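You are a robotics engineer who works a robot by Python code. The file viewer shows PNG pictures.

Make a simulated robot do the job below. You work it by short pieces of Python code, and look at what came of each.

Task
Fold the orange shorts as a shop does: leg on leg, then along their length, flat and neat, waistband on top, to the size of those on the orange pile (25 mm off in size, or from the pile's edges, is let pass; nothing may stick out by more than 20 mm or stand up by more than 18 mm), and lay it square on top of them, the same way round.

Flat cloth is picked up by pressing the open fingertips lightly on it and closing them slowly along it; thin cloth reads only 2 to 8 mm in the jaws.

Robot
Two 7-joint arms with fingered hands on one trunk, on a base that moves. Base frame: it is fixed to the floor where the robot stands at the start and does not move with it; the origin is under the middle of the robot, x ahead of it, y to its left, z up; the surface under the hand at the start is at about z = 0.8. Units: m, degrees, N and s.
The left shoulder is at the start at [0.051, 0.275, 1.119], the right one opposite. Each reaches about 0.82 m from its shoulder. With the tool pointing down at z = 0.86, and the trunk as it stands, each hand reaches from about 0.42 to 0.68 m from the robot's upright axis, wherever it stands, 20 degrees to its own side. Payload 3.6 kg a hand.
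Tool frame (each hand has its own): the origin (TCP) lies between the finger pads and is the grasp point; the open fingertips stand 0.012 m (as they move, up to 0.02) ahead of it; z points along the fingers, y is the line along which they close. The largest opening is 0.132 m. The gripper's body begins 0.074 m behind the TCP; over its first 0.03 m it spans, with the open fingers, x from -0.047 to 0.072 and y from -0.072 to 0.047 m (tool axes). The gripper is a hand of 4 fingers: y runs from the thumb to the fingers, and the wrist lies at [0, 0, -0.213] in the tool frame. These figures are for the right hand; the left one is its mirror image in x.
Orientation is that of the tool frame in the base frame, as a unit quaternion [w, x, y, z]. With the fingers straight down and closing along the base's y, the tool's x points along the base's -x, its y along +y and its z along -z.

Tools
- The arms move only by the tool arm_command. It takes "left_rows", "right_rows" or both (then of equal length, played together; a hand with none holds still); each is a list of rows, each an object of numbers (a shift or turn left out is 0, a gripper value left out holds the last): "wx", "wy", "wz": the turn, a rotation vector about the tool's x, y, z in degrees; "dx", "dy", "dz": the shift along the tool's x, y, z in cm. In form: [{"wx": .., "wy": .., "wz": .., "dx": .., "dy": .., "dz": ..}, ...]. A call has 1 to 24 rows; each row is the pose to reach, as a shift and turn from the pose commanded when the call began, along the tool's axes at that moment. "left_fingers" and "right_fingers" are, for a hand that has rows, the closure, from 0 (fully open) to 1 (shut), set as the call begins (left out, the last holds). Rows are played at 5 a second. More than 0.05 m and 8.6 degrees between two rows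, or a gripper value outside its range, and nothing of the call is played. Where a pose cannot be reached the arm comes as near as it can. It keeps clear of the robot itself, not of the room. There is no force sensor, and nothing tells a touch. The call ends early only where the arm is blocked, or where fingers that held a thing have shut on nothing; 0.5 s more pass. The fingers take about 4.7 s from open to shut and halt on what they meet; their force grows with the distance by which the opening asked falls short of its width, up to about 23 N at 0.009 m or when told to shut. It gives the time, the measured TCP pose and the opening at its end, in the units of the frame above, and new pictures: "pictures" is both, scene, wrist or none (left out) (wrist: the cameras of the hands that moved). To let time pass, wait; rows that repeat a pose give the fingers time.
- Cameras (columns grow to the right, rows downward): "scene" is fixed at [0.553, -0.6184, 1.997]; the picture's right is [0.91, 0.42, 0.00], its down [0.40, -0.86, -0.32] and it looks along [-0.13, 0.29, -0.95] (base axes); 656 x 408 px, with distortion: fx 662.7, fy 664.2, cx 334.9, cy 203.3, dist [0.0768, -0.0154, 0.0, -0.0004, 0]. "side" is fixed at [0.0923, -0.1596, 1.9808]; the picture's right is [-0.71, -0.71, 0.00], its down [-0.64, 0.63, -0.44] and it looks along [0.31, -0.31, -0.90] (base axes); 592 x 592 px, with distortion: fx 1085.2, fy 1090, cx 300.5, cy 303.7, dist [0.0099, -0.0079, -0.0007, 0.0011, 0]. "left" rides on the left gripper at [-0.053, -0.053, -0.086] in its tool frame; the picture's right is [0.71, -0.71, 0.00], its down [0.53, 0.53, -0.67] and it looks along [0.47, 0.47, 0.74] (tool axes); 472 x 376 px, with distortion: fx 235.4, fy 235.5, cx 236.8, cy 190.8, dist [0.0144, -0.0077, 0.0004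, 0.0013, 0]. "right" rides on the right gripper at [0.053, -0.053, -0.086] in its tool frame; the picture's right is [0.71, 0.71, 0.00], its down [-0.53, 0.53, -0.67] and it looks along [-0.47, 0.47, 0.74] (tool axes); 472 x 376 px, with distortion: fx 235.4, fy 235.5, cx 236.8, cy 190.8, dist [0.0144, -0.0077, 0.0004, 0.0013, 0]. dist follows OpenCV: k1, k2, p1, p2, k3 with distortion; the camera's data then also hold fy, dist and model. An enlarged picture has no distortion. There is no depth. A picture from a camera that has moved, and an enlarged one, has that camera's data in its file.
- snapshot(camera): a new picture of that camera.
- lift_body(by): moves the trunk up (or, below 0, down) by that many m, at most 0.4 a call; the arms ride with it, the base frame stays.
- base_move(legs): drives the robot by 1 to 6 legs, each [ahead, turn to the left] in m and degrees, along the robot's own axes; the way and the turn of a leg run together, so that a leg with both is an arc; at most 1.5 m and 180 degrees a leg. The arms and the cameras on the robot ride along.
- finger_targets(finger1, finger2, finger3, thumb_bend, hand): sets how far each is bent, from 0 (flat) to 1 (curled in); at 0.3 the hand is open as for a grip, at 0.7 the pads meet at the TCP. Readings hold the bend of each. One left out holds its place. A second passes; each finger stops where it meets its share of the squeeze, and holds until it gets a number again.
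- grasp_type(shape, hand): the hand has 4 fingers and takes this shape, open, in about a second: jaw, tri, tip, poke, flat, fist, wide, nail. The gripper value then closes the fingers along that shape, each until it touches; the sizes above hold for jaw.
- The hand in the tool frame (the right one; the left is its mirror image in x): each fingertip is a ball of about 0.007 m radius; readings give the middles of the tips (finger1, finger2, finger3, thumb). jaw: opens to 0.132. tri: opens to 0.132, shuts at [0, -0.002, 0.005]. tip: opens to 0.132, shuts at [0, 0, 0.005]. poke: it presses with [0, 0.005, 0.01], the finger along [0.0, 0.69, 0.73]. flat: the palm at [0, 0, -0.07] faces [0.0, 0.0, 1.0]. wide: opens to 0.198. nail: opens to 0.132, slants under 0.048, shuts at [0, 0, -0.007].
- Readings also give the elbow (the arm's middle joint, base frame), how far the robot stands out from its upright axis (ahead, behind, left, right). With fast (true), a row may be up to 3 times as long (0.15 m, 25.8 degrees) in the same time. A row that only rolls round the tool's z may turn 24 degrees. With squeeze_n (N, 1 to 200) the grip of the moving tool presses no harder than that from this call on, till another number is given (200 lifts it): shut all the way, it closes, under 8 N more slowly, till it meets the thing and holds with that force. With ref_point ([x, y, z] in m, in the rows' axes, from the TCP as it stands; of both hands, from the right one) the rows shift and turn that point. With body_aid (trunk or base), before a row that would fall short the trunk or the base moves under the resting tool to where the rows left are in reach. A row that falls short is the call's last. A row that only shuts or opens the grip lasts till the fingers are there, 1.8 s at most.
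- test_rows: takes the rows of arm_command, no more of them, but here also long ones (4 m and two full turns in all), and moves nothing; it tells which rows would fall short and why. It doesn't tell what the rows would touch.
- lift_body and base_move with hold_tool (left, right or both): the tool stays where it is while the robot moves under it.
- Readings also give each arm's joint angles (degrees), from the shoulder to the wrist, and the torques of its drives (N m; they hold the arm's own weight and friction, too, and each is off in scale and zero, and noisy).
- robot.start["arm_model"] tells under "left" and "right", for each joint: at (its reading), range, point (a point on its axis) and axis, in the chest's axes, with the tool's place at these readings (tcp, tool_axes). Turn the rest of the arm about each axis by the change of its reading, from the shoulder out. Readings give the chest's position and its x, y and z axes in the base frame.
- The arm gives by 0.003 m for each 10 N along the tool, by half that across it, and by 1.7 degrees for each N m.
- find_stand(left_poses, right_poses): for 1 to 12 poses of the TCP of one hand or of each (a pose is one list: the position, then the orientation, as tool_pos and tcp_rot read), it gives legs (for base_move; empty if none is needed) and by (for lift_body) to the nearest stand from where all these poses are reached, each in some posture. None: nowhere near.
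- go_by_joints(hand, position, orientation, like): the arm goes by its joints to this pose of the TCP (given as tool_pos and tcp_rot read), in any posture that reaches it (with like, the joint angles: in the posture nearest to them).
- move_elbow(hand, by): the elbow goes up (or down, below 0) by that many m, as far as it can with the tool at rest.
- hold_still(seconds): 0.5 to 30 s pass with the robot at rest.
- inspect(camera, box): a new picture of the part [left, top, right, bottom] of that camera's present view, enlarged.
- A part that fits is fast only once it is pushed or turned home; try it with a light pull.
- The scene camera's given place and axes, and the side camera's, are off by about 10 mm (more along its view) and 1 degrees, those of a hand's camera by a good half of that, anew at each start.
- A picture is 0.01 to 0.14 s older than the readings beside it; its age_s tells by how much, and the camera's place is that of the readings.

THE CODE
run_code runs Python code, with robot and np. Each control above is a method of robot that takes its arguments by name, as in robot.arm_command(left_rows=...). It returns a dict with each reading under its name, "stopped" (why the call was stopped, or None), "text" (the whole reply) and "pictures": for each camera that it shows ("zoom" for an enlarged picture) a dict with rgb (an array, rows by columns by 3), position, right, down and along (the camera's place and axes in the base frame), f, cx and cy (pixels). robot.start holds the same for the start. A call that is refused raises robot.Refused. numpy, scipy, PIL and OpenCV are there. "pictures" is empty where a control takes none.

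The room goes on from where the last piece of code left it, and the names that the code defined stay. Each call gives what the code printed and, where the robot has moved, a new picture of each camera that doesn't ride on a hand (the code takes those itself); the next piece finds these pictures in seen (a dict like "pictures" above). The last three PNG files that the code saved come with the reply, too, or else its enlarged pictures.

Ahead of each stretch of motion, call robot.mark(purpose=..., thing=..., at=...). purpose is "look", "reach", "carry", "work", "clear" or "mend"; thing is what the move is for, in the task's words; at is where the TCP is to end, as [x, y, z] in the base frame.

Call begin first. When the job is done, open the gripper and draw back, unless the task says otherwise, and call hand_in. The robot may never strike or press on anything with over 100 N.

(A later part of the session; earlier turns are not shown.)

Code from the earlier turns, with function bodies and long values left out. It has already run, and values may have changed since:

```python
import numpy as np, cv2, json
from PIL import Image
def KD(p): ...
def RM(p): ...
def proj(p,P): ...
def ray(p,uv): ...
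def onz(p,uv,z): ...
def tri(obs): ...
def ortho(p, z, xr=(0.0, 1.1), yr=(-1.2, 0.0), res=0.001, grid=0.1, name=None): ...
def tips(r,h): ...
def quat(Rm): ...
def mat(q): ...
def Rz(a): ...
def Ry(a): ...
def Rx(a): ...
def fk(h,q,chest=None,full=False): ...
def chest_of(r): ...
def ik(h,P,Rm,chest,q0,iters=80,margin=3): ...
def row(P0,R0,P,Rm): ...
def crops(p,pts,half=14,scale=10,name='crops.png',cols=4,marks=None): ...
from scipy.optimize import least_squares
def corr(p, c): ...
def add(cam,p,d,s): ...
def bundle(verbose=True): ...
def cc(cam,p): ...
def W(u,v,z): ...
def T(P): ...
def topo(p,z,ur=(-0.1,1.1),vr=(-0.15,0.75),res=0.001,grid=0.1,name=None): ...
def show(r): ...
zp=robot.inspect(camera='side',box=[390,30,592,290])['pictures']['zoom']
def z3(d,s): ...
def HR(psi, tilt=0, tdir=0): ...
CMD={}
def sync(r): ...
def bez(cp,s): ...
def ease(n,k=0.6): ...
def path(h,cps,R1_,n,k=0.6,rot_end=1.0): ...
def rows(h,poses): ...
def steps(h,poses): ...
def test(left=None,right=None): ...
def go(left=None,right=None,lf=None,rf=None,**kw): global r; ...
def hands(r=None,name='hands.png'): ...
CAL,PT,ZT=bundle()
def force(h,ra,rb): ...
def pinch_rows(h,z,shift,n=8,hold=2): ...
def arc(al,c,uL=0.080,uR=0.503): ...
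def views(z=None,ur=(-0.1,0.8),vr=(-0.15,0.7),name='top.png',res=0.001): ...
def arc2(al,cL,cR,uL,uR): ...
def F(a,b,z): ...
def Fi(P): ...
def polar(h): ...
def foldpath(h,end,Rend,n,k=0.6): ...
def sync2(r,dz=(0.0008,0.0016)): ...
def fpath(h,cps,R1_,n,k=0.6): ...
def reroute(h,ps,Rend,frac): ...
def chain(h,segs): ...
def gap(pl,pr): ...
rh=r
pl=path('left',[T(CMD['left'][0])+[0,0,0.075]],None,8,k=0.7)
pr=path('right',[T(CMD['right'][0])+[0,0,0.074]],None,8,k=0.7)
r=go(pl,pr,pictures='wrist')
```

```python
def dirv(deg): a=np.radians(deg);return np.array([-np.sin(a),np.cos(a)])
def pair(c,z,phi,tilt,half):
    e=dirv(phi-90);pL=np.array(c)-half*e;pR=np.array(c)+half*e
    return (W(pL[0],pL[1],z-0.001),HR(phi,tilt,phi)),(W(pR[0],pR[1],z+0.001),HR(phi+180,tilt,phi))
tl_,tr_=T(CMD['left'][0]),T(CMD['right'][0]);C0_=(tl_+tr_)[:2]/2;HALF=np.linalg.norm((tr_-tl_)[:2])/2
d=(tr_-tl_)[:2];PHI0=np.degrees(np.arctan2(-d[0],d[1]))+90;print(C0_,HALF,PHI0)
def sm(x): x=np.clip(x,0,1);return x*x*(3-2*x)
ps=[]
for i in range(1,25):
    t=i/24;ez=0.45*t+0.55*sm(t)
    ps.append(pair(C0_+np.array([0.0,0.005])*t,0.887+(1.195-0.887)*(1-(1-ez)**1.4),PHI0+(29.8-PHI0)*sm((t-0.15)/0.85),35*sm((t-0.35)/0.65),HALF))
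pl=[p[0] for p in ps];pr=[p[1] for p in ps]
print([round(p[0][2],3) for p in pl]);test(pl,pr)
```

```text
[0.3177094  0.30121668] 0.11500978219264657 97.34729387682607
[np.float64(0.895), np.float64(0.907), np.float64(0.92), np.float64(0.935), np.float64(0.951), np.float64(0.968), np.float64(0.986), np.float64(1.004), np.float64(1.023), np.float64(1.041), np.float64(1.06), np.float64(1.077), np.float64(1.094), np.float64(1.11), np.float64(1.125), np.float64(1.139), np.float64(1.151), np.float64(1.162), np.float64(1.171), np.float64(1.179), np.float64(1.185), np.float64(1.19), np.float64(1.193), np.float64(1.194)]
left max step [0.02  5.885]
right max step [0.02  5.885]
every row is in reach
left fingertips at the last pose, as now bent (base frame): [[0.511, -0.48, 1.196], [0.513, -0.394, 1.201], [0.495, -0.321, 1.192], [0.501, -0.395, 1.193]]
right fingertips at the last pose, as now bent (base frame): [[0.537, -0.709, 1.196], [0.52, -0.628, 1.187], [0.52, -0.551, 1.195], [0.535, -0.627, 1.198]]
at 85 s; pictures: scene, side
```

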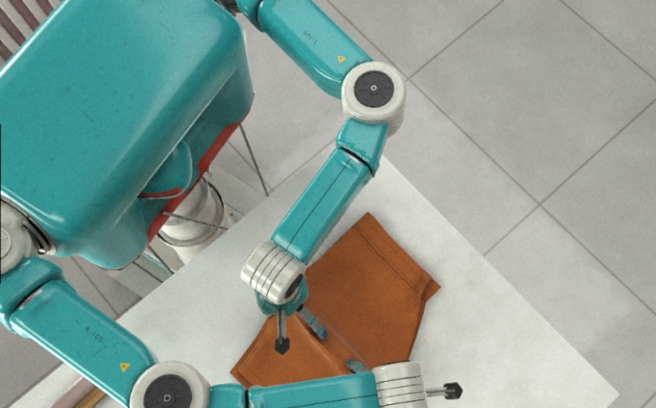

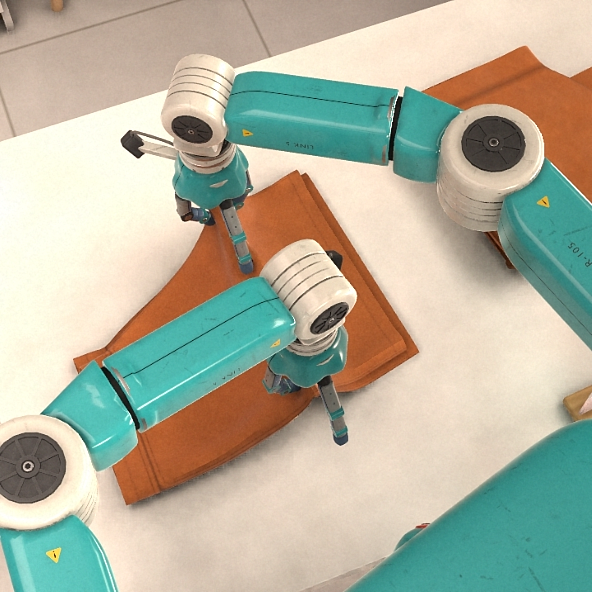

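```python
r=go(pl,pr,pictures='wrist');LC,RC=hands(r);print(r['left_fingertips'],r['right_fingertips'],r['stands out'],r['left_elbow'],r['right_elbow'],r['chest position'])
```

```text
left err uvz mm [ 1.  -0.5  1.1] rot [-0.3 -0.1 -0.4]
right err uvz mm [ 1.2 -0.9  2.3] rot [-0.2  0.7  0.4]
t 90.5 stopped None base uv [ 0.35  -0.193] hdg 15.8
left [0.2189 0.2485 1.1951] w 0.0138 q [131.8, 31.6, -79.0, 84.4, -84.2, 96.9, -87.2] tq [10.71, 7.0, 3.92, -4.37, -0.54, 1.04, 0.05]
right [0.4187 0.3624 1.1983] w 0.0094 q [109.0, 69.5, -63.6, 100.0, -85.2, 85.7, 44.2] tq [11.88, 5.11, 4.52, -2.15, -1.28, 0.37, 0.13]
[[-0.0842, -0.0006, 0.0002], [0.0005, 0.0128, 0.0017], [0.0753, -0.0002, 0.0036], [-0.0004, -0.002, 0.0021]] [[0.0822, 0.0006, 0.0011], [-0.0004, 0.0116, 0.0035], [-0.077, 0.0002, 0.0028], [-0.0001, -0.0074, 0.0045]] [0.55, 0.26, 0.34, 0.54] [0.3572, -0.1242, 1.3322] [0.2311, -0.8428, 1.2571] [0.0529, -0.3443, 1.0966]
at 91 s; pictures: scene, side, hands.png
```

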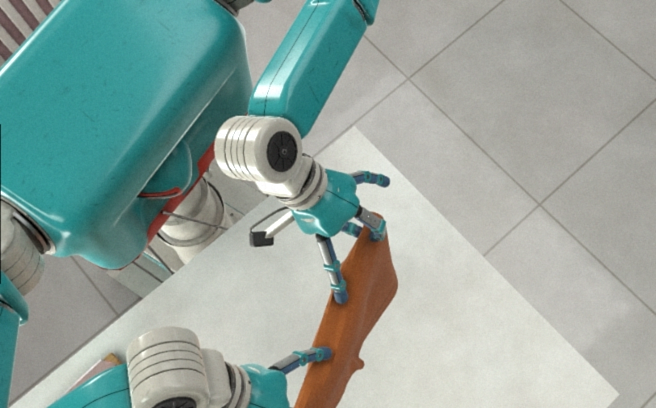

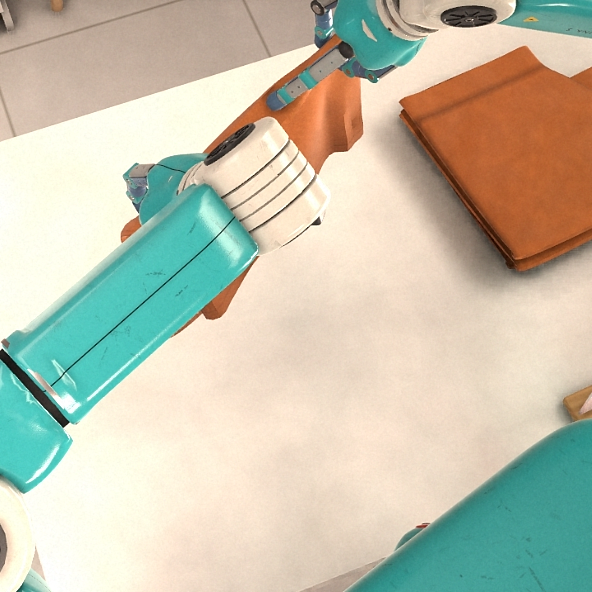

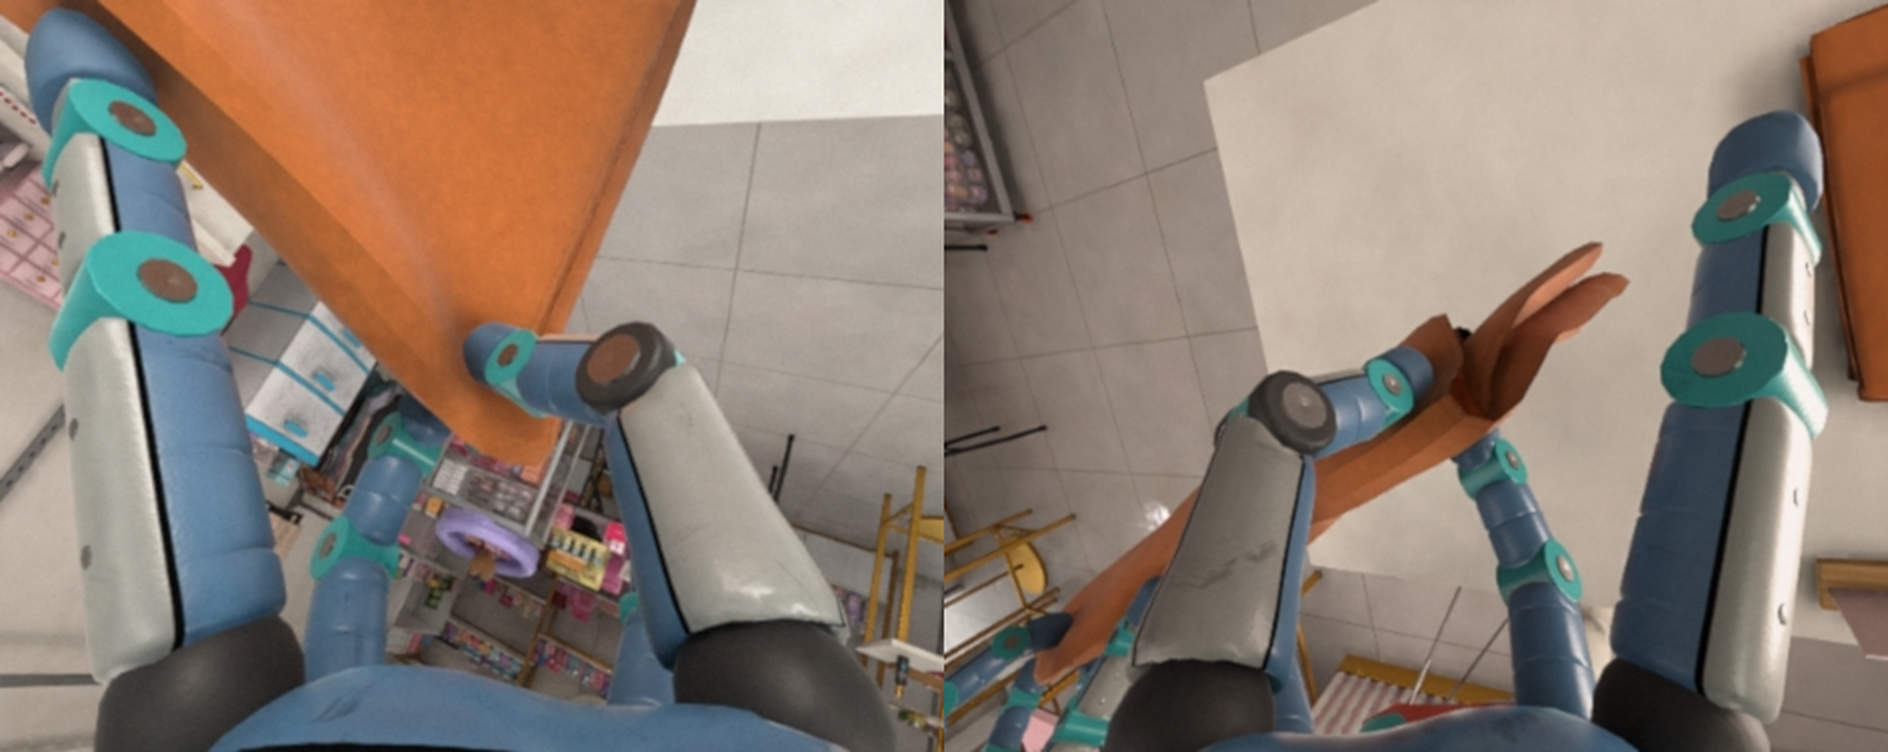

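```python
z1=robot.inspect(camera='scene',box=[280,200,440,408])['pictures']['zoom']
z2=robot.inspect(camera='side',box=[100,30,400,350])['pictures']['zoom']
print(z1['rgb'].shape,z2['rgb'].shape)
for nm,p in(('scene',z1),('side',z2)):
    for h in('left','right'):
        t=tips(r,h)[[1,3]].mean(0)
        print(nm,h,[(round(t[2]-d,2),proj(cc(nm,p),t-[0,0,d])[0].round().tolist()) for d in(0,0.15,0.2,0.25)])
```

```text
(412, 656, 3) (592, 592, 3)
scene left [(np.float64(1.2), [348.0, 68.0]), (np.float64(1.05), [339.0, 124.0]), (np.float64(1.0), [336.0, 139.0]), (np.float64(0.95), [334.0, 153.0])]
scene right [(np.float64(1.19), [219.0, 427.0]), (np.float64(1.04), [229.0, 431.0]), (np.float64(0.99), [232.0, 432.0]), (np.float64(0.94), [234.0, 433.0])]
side left [(np.float64(1.2), [115.0, 345.0]), (np.float64(1.05), [150.0, 494.0]), (np.float64(1.0), [160.0, 535.0]), (np.float64(0.95), [169.0, 573.0])]
side right [(np.float64(1.19), [442.0, 37.0]), (np.float64(1.04), [435.0, 212.0]), (np.float64(0.99), [433.0, 261.0]), (np.float64(0.94), [431.0, 307.0])]
at 93 s; pictures: 160_zoom.png, 161_zoom.png
```

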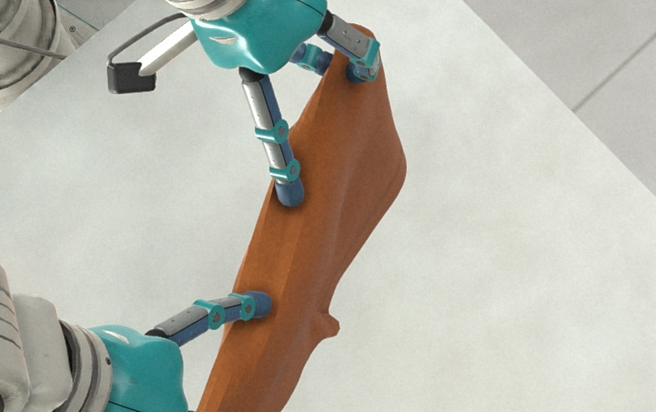

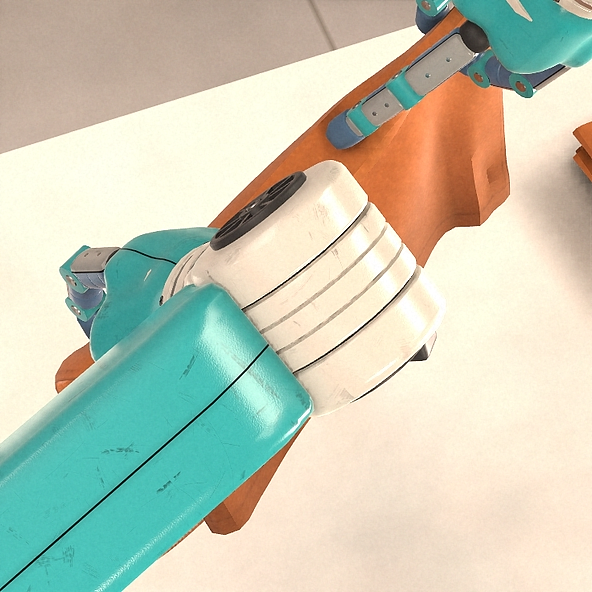

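```python
def simb(p,legs):
    u,v,h=p
    for d,t in legs:
        for _ in range(50):
            h+=t/100;u,v=np.array([u,v])+dirv(h)*d/50;h+=t/100
    return np.array([u,v,h])
p0=(0.350,-0.193,15.8)
mk=lambda x:[[-0.24,0.0],[0.0,float(x[0])],[float(x[1]),0.0],[0.09,float(x[2])]]
sol=least_squares(lambda x:(simb(p0,mk(x))-[0.61,-0.195,-8])*[100,100,1],[-60,0.2,35]);legs=mk(sol.x);print(legs,simb(p0,legs))
robot.mark(purpose='carry',thing='folded orange shorts, onto the orange pile',at=W(0.878,0.311,0.868).tolist())
r=robot.base_move(legs=legs);show(r);print(r['stands out'],r['left_elbow'],r['right_elbow'])
LD,RD=hands()
```

```text
[[-0.24, 0.0], [0.0, -61.64603607586042], [0.21553205414866464, 0.0], [0.09, 37.84603607585922]] [ 0.61  -0.195 -8.   ]
t 100.7 stopped None base uv [ 0.608 -0.2  ] hdg -8.5
left [0.6705 0.2597 1.1946] w 0.0134 q [131.8, 31.7, -79.0, 84.5, -84.3, 96.9, -87.2] tq [10.52, 6.71, 3.97, -4.68, -0.53, 1.0, 0.07]
right [0.9003 0.2818 1.1973] w 0.0095 q [108.9, 69.5, -63.5, 100.1, -85.3, 85.6, 44.1] tq [12.06, 5.02, 4.65, -2.01, -1.28, 0.37, 0.04]
[0.55, 0.26, 0.34, 0.54] [0.3138, -0.5082, 1.3321] [-0.097, -1.113, 1.2569]
at 102 s; pictures: scene, side, hands.png
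```

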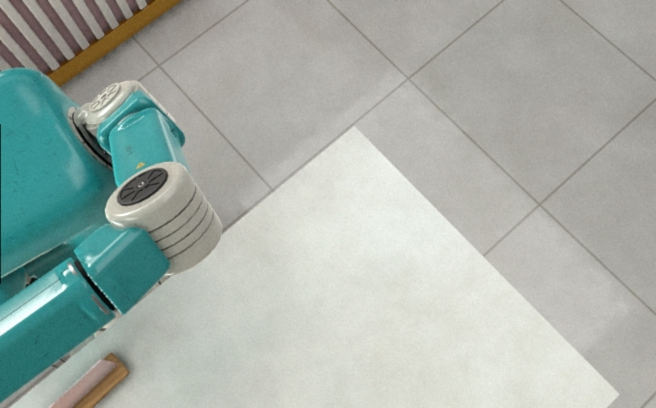

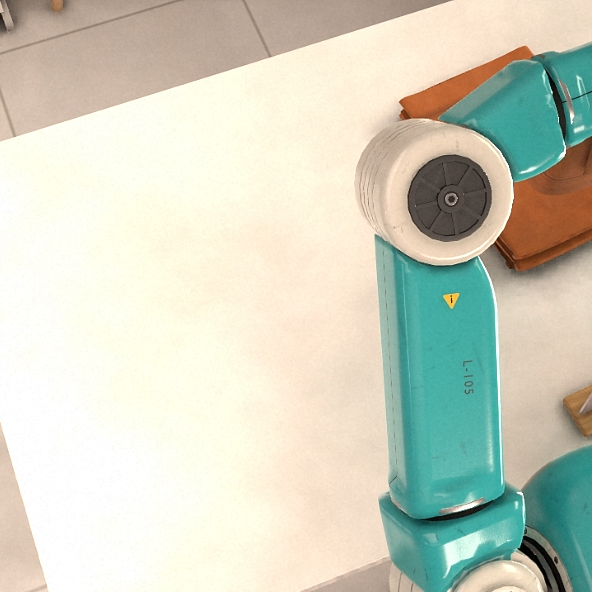

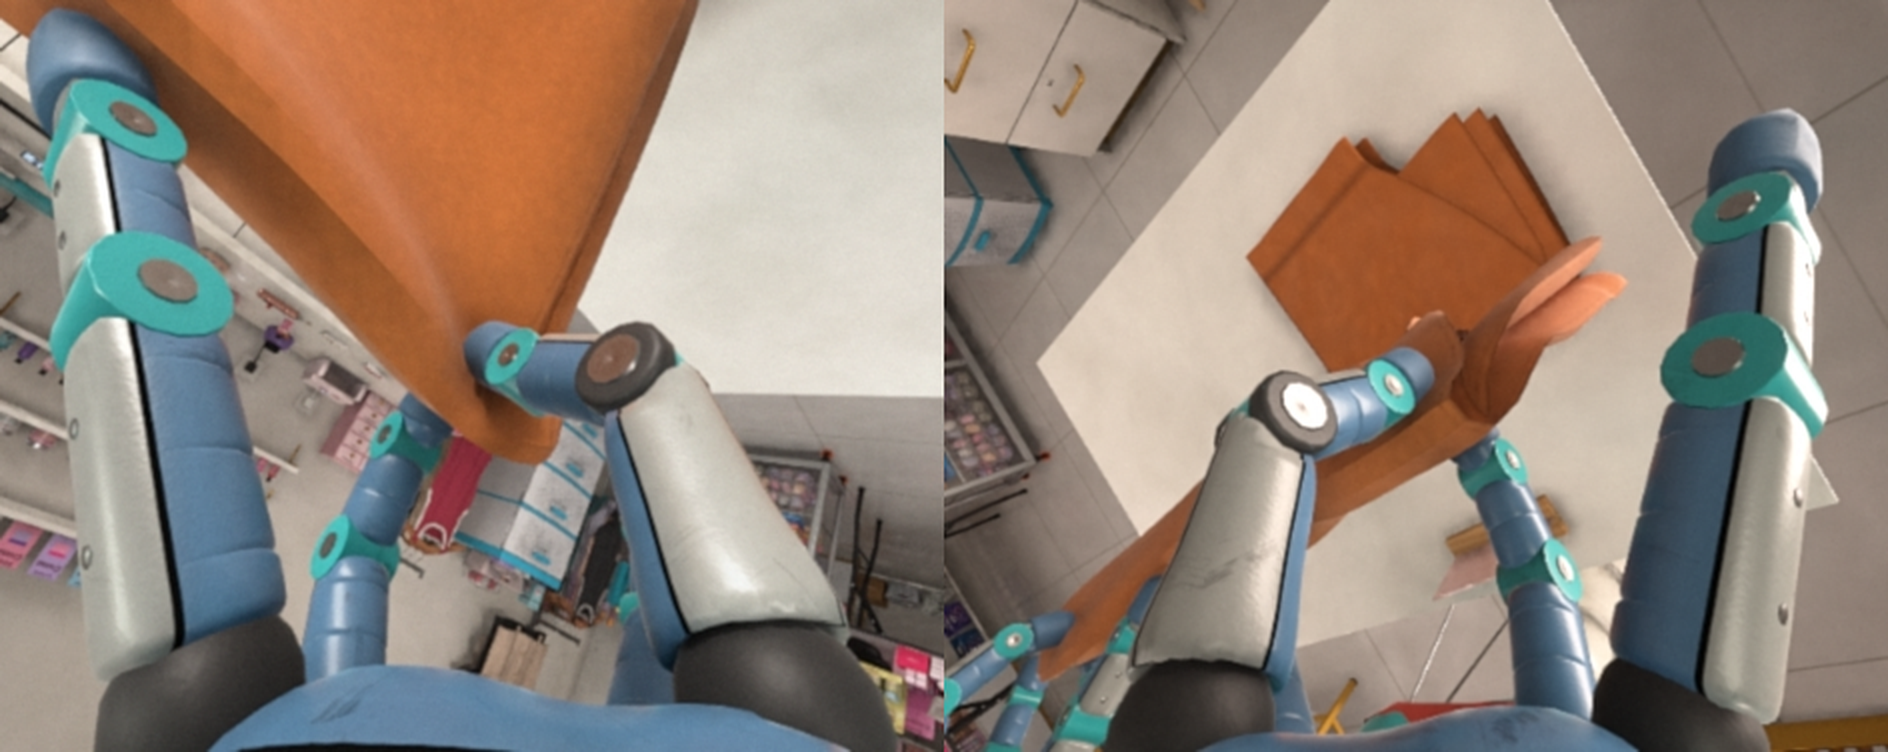

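```python
zq=robot.inspect(camera='right',box=[140,40,350,200])['pictures']['zoom']
im=topo(cc('side',zp),0.841,ur=(0.55,0.97),vr=(0.2,0.6),res=0.0005,grid=0.05)
im2=topo(cc('right',zq),0.841,ur=(0.55,0.97),vr=(0.2,0.6),res=0.0005,grid=0.05)
Image.fromarray(np.hstack([im,im2])).save('pile.png')
Image.fromarray(cv2.resize(zq['rgb'],None,fx=2.5,fy=2.5,interpolation=cv2.INTER_CUBIC)).save('zq.png')
q=cc('right',RD)
for nm,uv in(('TF',(1037-944,362)),('TR near',(1840-944,503))):print(nm,T(onz(q,np.array(uv)/2,ZT)[0]).round(3))
```

```text
TF [0.013 0.673 0.801]
TR near [ 0.998 -0.003  0.801]
at 103 s; pictures: pile.png, zq.png
```

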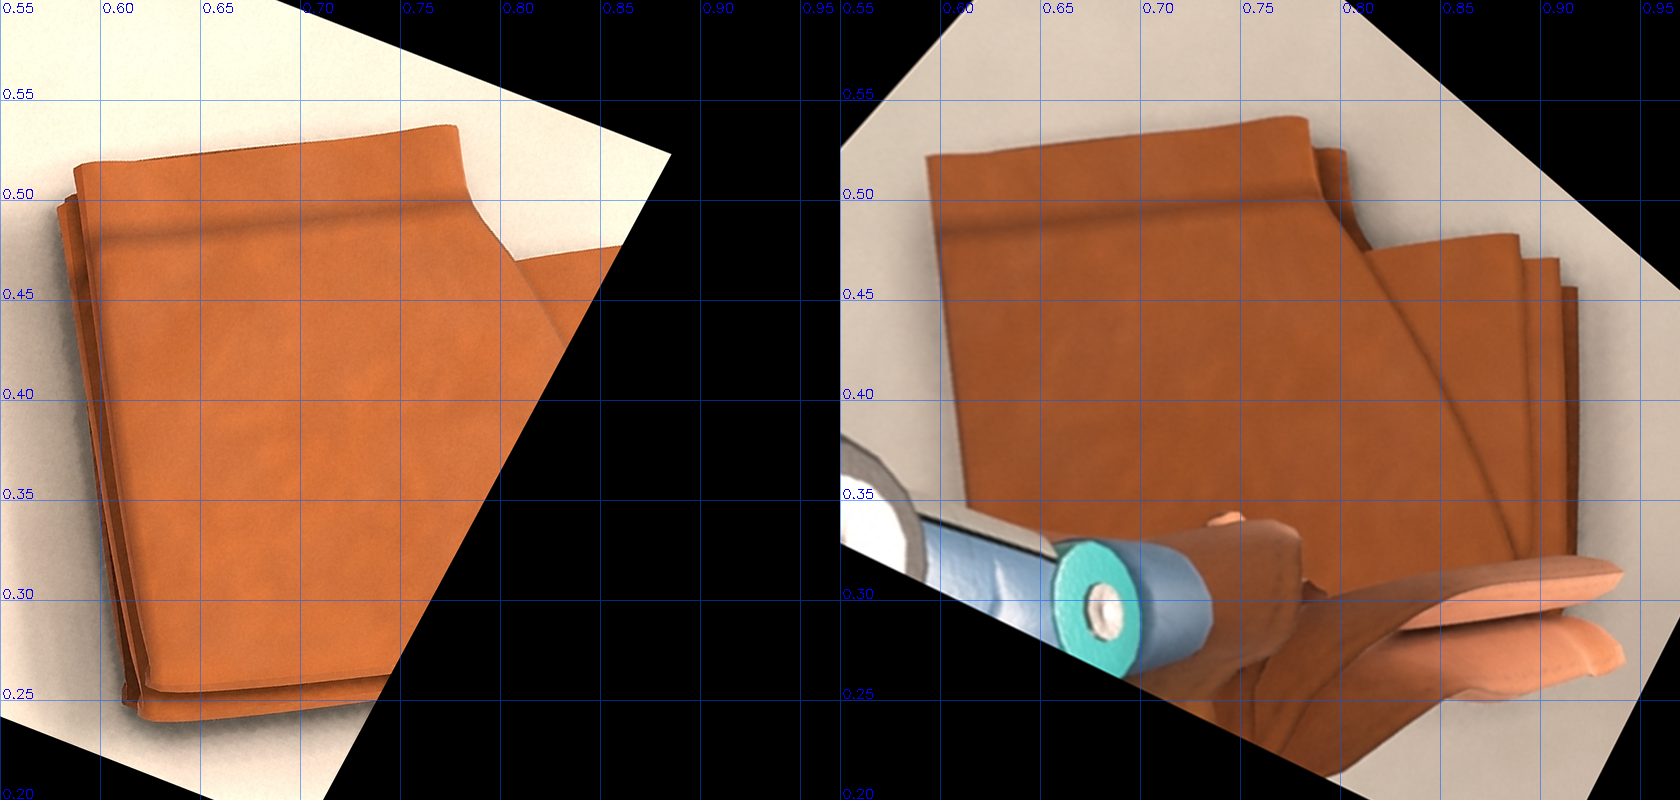

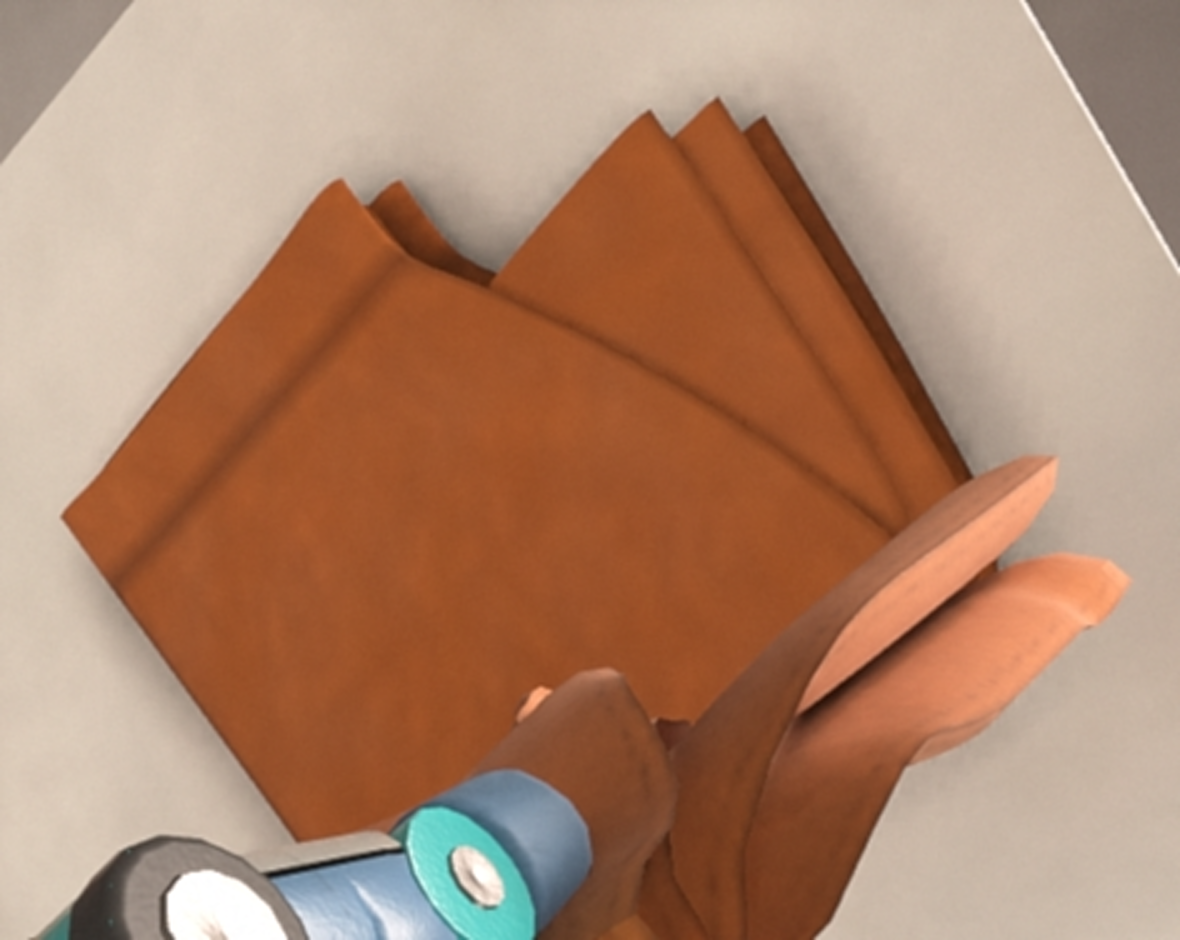

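```python
def intool(h,p,uv,rr,y=0.003):
    q=cc(h,p);Rm=mat(rr[h+'_tcp_rot']);o=Rm.T@(q['position']-np.array(rr[h+'_tool_pos']));d=Rm.T@ray(q,uv)[0]
    return o+d*(y-o[1])/d[1]
print('left ridge end',intool('left',LD,(535/2,463/2),r).round(3),'left edge at pinch',intool('left',LD,(545/2,335/2),r,0.0).round(3))
print('right ridge end',intool('right',RD,((1487-944)/2,418/2),r).round(3))
sync2(r,(0.0011,0.0023))
PH=6.8;e1=dirv(PH-90);e2=dirv(PH);CORNER=np.array([0.619,0.256])
LFIN=CORNER+0.028*e1+0.027*e2;CFIN=LFIN+0.115*e1;print(LFIN,CFIN+0.115*e1)
ZP=0.843
tl_,tr_=T(CMD['left'][0]),T(CMD['right'][0]);c0=(tl_+tr_)[:2]/2;d=(tr_-tl_)[:2];ph0=np.degrees(np.arctan2(-d[0],d[1]))+90;print(c0,ph0,np.linalg.norm(d))
ps=[]
for s in ease(18,0.9):
    ps.append(pair(c0+(CFIN+0.245*e2-c0)*s,1.194+(ZP+0.275-1.194)*s**2,ph0+(PH-ph0)*s,35+(58-35)*s,0.115))
pl=[p[0] for p in ps];pr=[p[1] for p in ps];test(pl,pr)
from scipy.interpolate import PchipInterpolator
KP=np.array([(0.245,0.275,58),(0.240,0.228,58),(0.205,0.182,57),(0.135,0.137,55),(0.06,0.078,52),(0.0,0.024,50)])
al=np.r_[0,np.cumsum(np.linalg.norm(np.diff(KP[:,:2],axis=0),axis=1))];fI=PchipInterpolator(al/al[-1],KP)
dr=[pair(CFIN+k[0]*e2,ZP+k[1],PH,k[2],0.115) for k in fI(ease(24,0.5))]
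dl=[p[0] for p in dr];dR=[p[1] for p in dr]
test(pl[5::6]+dl[1::2],pr[5::6]+dR[1::2])
```

```text
left ridge end [ 0.019  0.003 -0.016] left edge at pinch [0.029 0.    0.04 ]
right ridge end [ 0.016  0.003 -0.016]
[0.64360613 0.28612538] [0.87198819 0.31335829]
[0.78538307 0.27079288] 5.495044213172008 0.23083338146810572
left max step [0.023 1.849]
right max step [0.023 1.849]
every row is in reach
left fingertips at the last pose, as now bent (base frame): [[0.579, -0.953, 1.12], [0.611, -0.873, 1.13], [0.627, -0.8, 1.117], [0.603, -0.871, 1.117]]
right fingertips at the last pose, as now bent (base frame): [[0.515, -1.171, 1.122], [0.535, -1.091, 1.111], [0.562, -1.019, 1.12], [0.544, -1.094, 1.125]]
left max step [ 0.133 10.751]
right max step [ 0.136 10.751]
every row is in reach
left fingertips at the last pose, as now bent (base frame): [[0.344, -0.884, 0.868], [0.378, -0.805, 0.877], [0.392, -0.731, 0.865], [0.368, -0.802, 0.865]]
right fingertips at the last pose, as now bent (base frame): [[0.28, -1.102, 0.87], [0.299, -1.022, 0.86], [0.327, -0.95, 0.868], [0.31, -1.025, 0.873]]
at 103 s; pictures: scene, side
```

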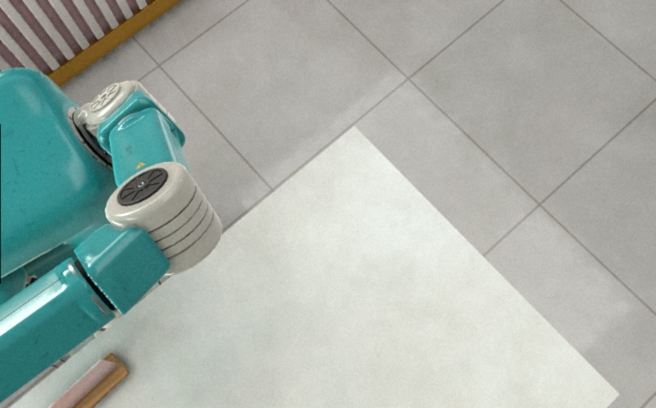

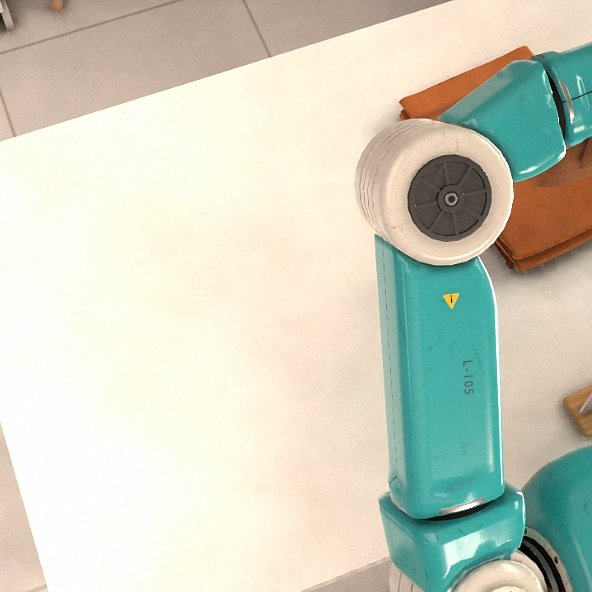

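```python
LFIN=CORNER+0.025*e1+0.023*e2;CFIN=LFIN+0.115*e1
ps=[]
for s in ease(18,0.9):
    ps.append(pair(c0+(CFIN+0.248*e2-c0)*s,1.194+(ZP+0.280-1.194)*s**2,ph0+(PH-ph0)*s,35+(58-35)*s,0.115))
pl=[p[0] for p in ps];pr=[p[1] for p in ps]
r=go(pl,pr,pictures='wrist');hands()
```

```text
left err uvz mm [ 0.7 -0.3  0.6] rot [-0.1  0.1 -0.2]
right err uvz mm [-2.2 -0.6  2.4] rot [-0.1 -0.   0.3]
t 106.6 stopped None base uv [ 0.608 -0.2  ] hdg -8.5
left [0.6124 0.5277 1.1226] w 0.0133 q [114.5, 27.7, -94.9, 58.7, -116.6, 68.0, -100.9] tq [14.67, 7.77, 3.62, -4.66, -1.07, 0.38, 0.12]
right [0.838  0.5547 1.1264] w 0.0099 q [100.3, 31.0, -68.6, 44.6, -109.2, 47.9, 26.1] tq [18.37, 7.71, 3.53, -0.74, -0.94, -0.4, 0.03]
at 107 s; pictures: scene, side, hands.png
```

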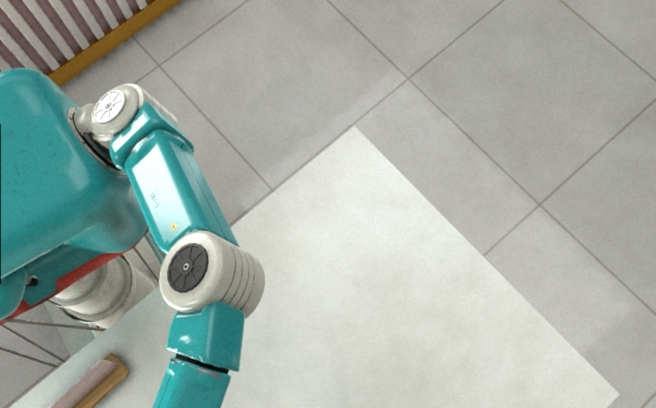

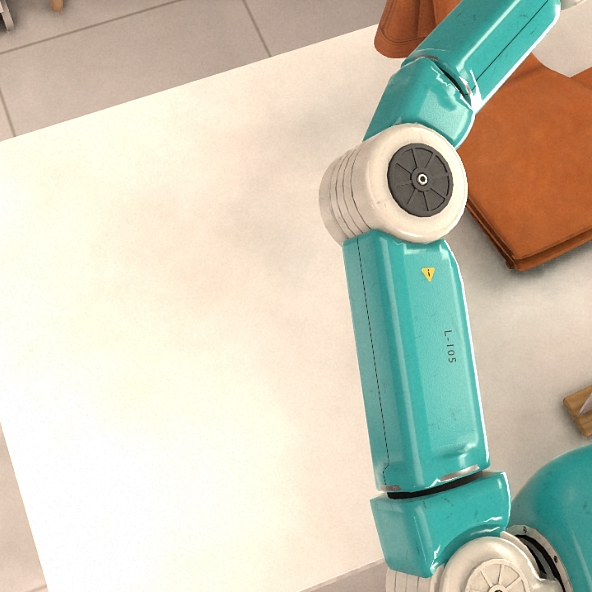

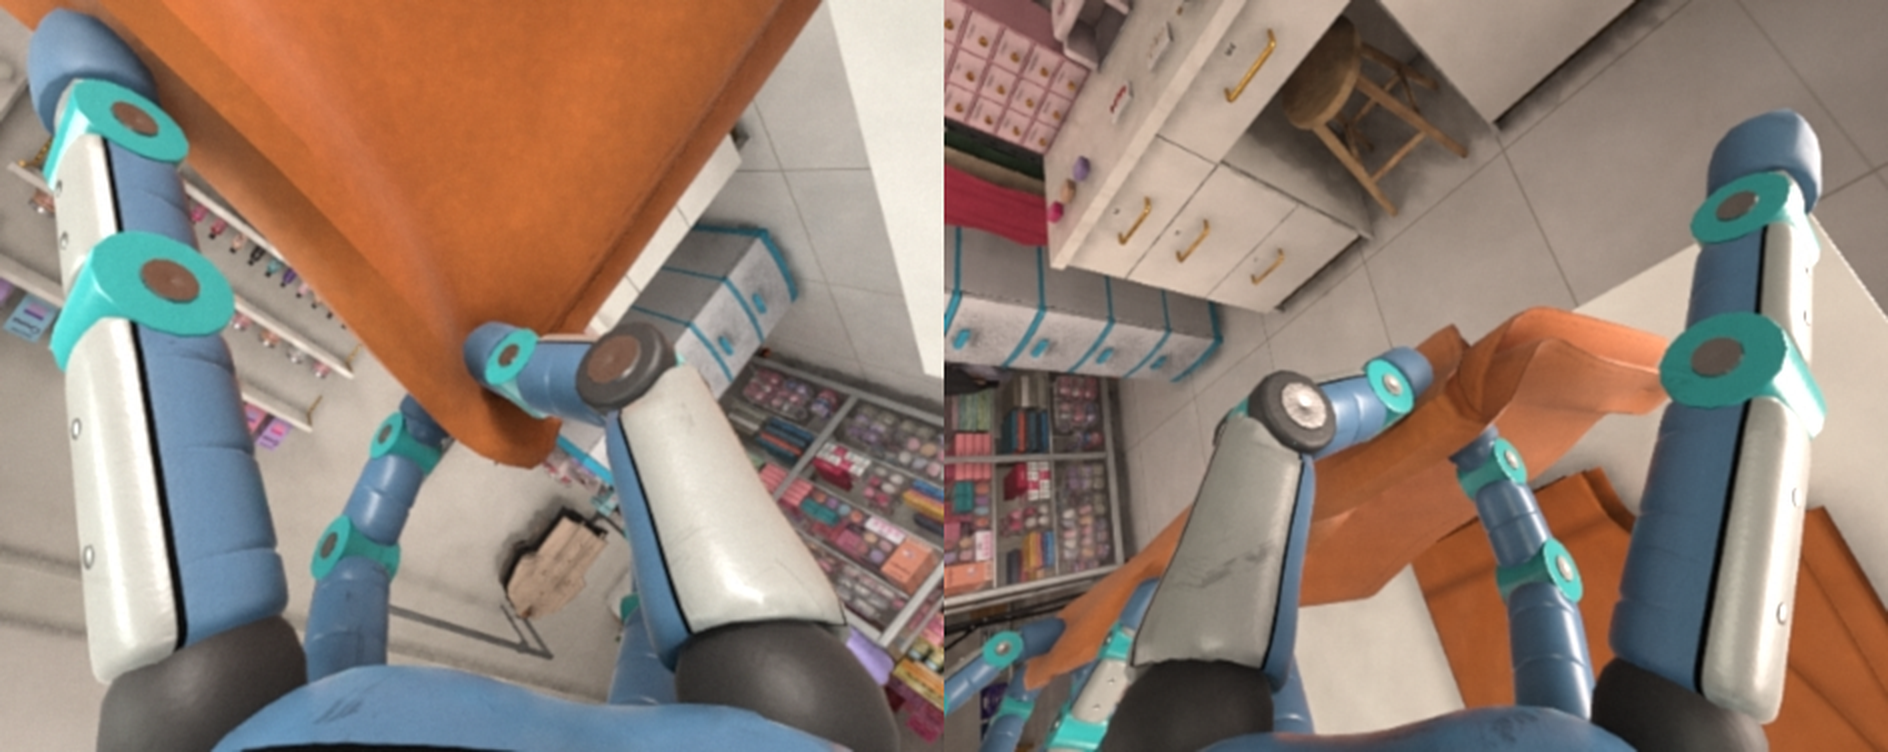

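```python
KP=np.array([(0.248,0.280,58),(0.242,0.230,58),(0.205,0.182,57),(0.135,0.137,55),(0.06,0.078,52),(0.0,0.024,50)])
al=np.r_[0,np.cumsum(np.linalg.norm(np.diff(KP[:,:2],axis=0),axis=1))];fI=PchipInterpolator(al/al[-1],KP)
dr=[pair(CFIN+k[0]*e2,ZP+k[1],PH,k[2],0.1155) for k in fI(0.62*ease(16,0.5))]
print(fI(0.62))
r=go([p[0] for p in dr],[p[1] for p in dr],pictures='wrist');hands();print(r['left_elbow'],T(r['left_elbow']))
```

```text
[ 0.10659088  0.11589737 53.91475133]
left err uvz mm [1.9 0.5 1.2] rot [ 0.5 -0.2 -0.1]
right err uvz mm [-2.  -0.1  2.5] rot [0.2 0.2 0.3]
t 111.1 stopped None base uv [ 0.608 -0.2  ] hdg -8.6
left [0.6298 0.3881 0.9591] w 0.0133 q [107.7, 28.2, -100.4, 95.7, -128.3, 81.0, -64.6] tq [12.29, 6.68, 4.0, -3.18, -0.34, 0.95, 0.03]
right [0.8554 0.4148 0.9624] w 0.0099 q [82.0, 53.4, -75.8, 99.3, -138.0, 52.0, 67.0] tq [15.63, 7.8, 5.35, -1.15, -0.79, 0.64, 0.03]
[0.383, -0.5278, 1.203] [0.38528775 0.19157243 1.203     ]
at 111 s; pictures: scene, side, hands.png
```

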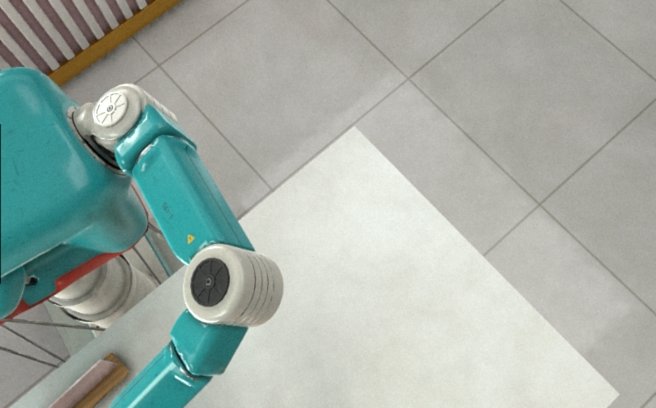

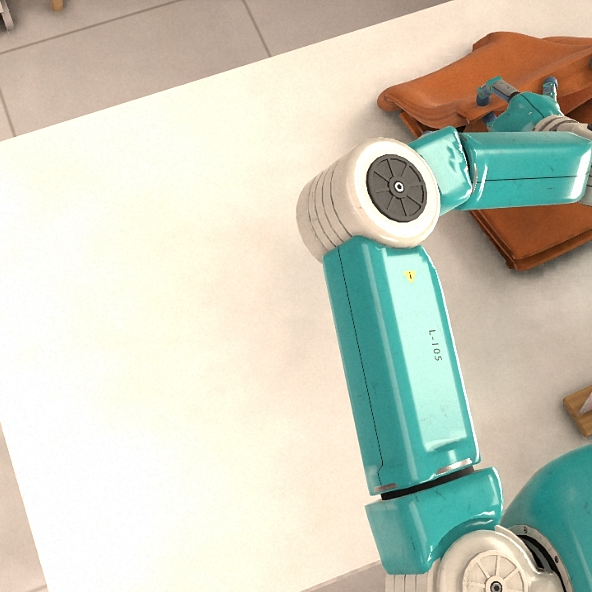

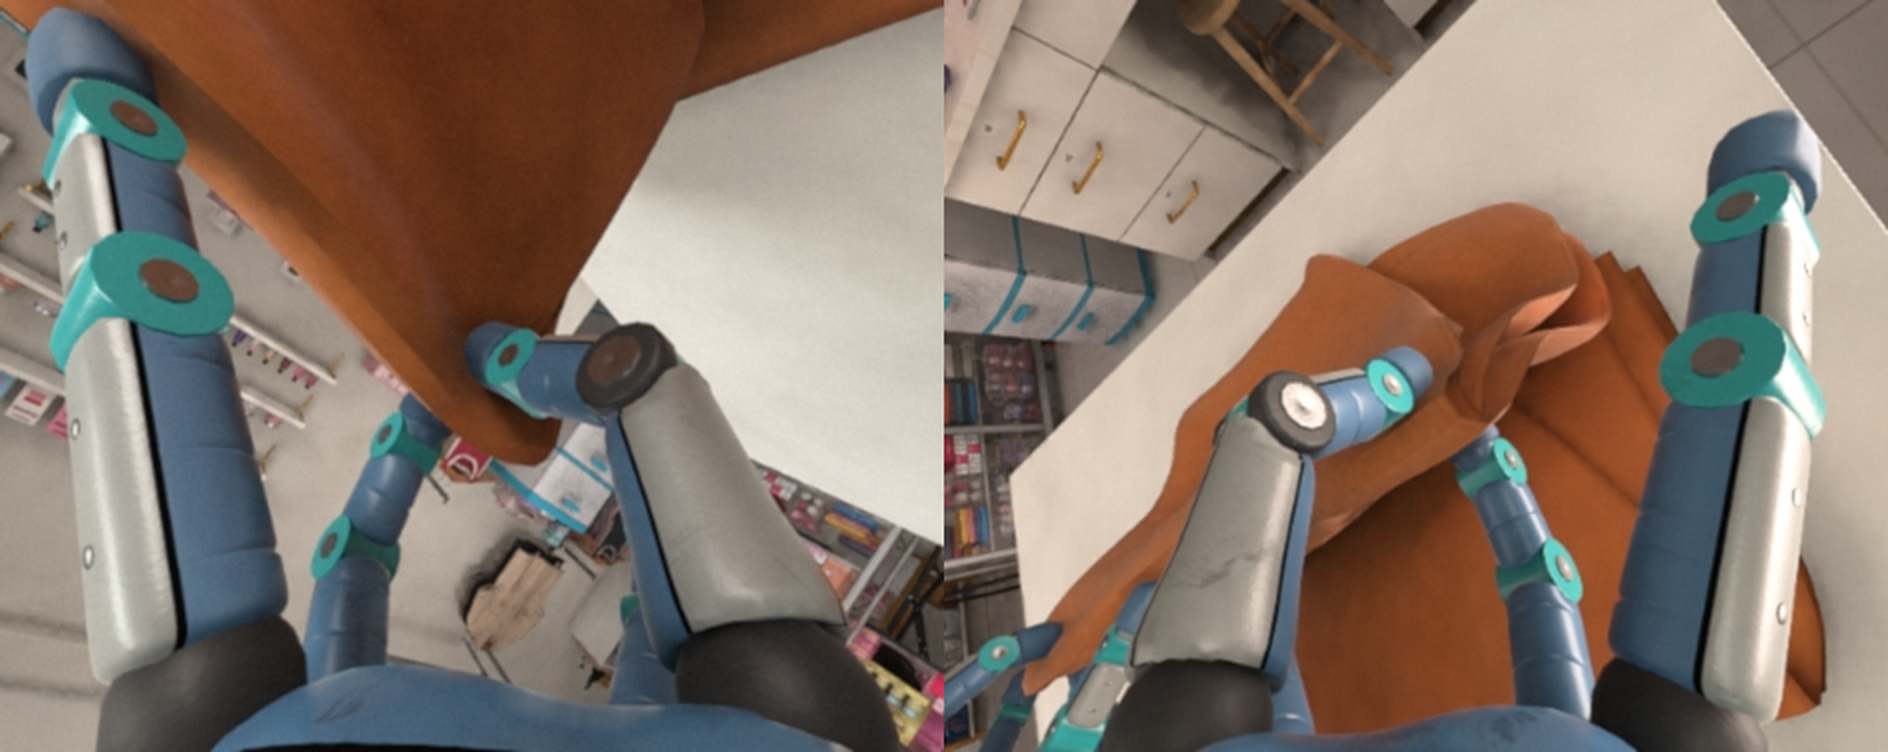

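```python
z1=robot.inspect(camera='right',box=[160,80,360,240])['pictures']['zoom']
z2=robot.inspect(camera='side',box=[365,10,592,190])['pictures']['zoom']
z6=robot.inspect(camera='left',box=[220,0,472,200])['pictures']['zoom']
Image.fromarray(cv2.resize(z1['rgb'],None,fx=2.4,fy=2.4,interpolation=cv2.INTER_CUBIC)).save('z1.png')
Image.fromarray(cv2.resize(z2['rgb'],None,fx=2,fy=2,interpolation=cv2.INTER_CUBIC)).save('z2.png')
Image.fromarray(np.clip(cv2.resize(z6['rgb'],None,fx=2,fy=2,interpolation=cv2.INTER_CUBIC)*1.6,0,255).astype(np.uint8)).save('z6.png')
```

```text
at 111 s; pictures: z1.png, z2.png, z6.png
```

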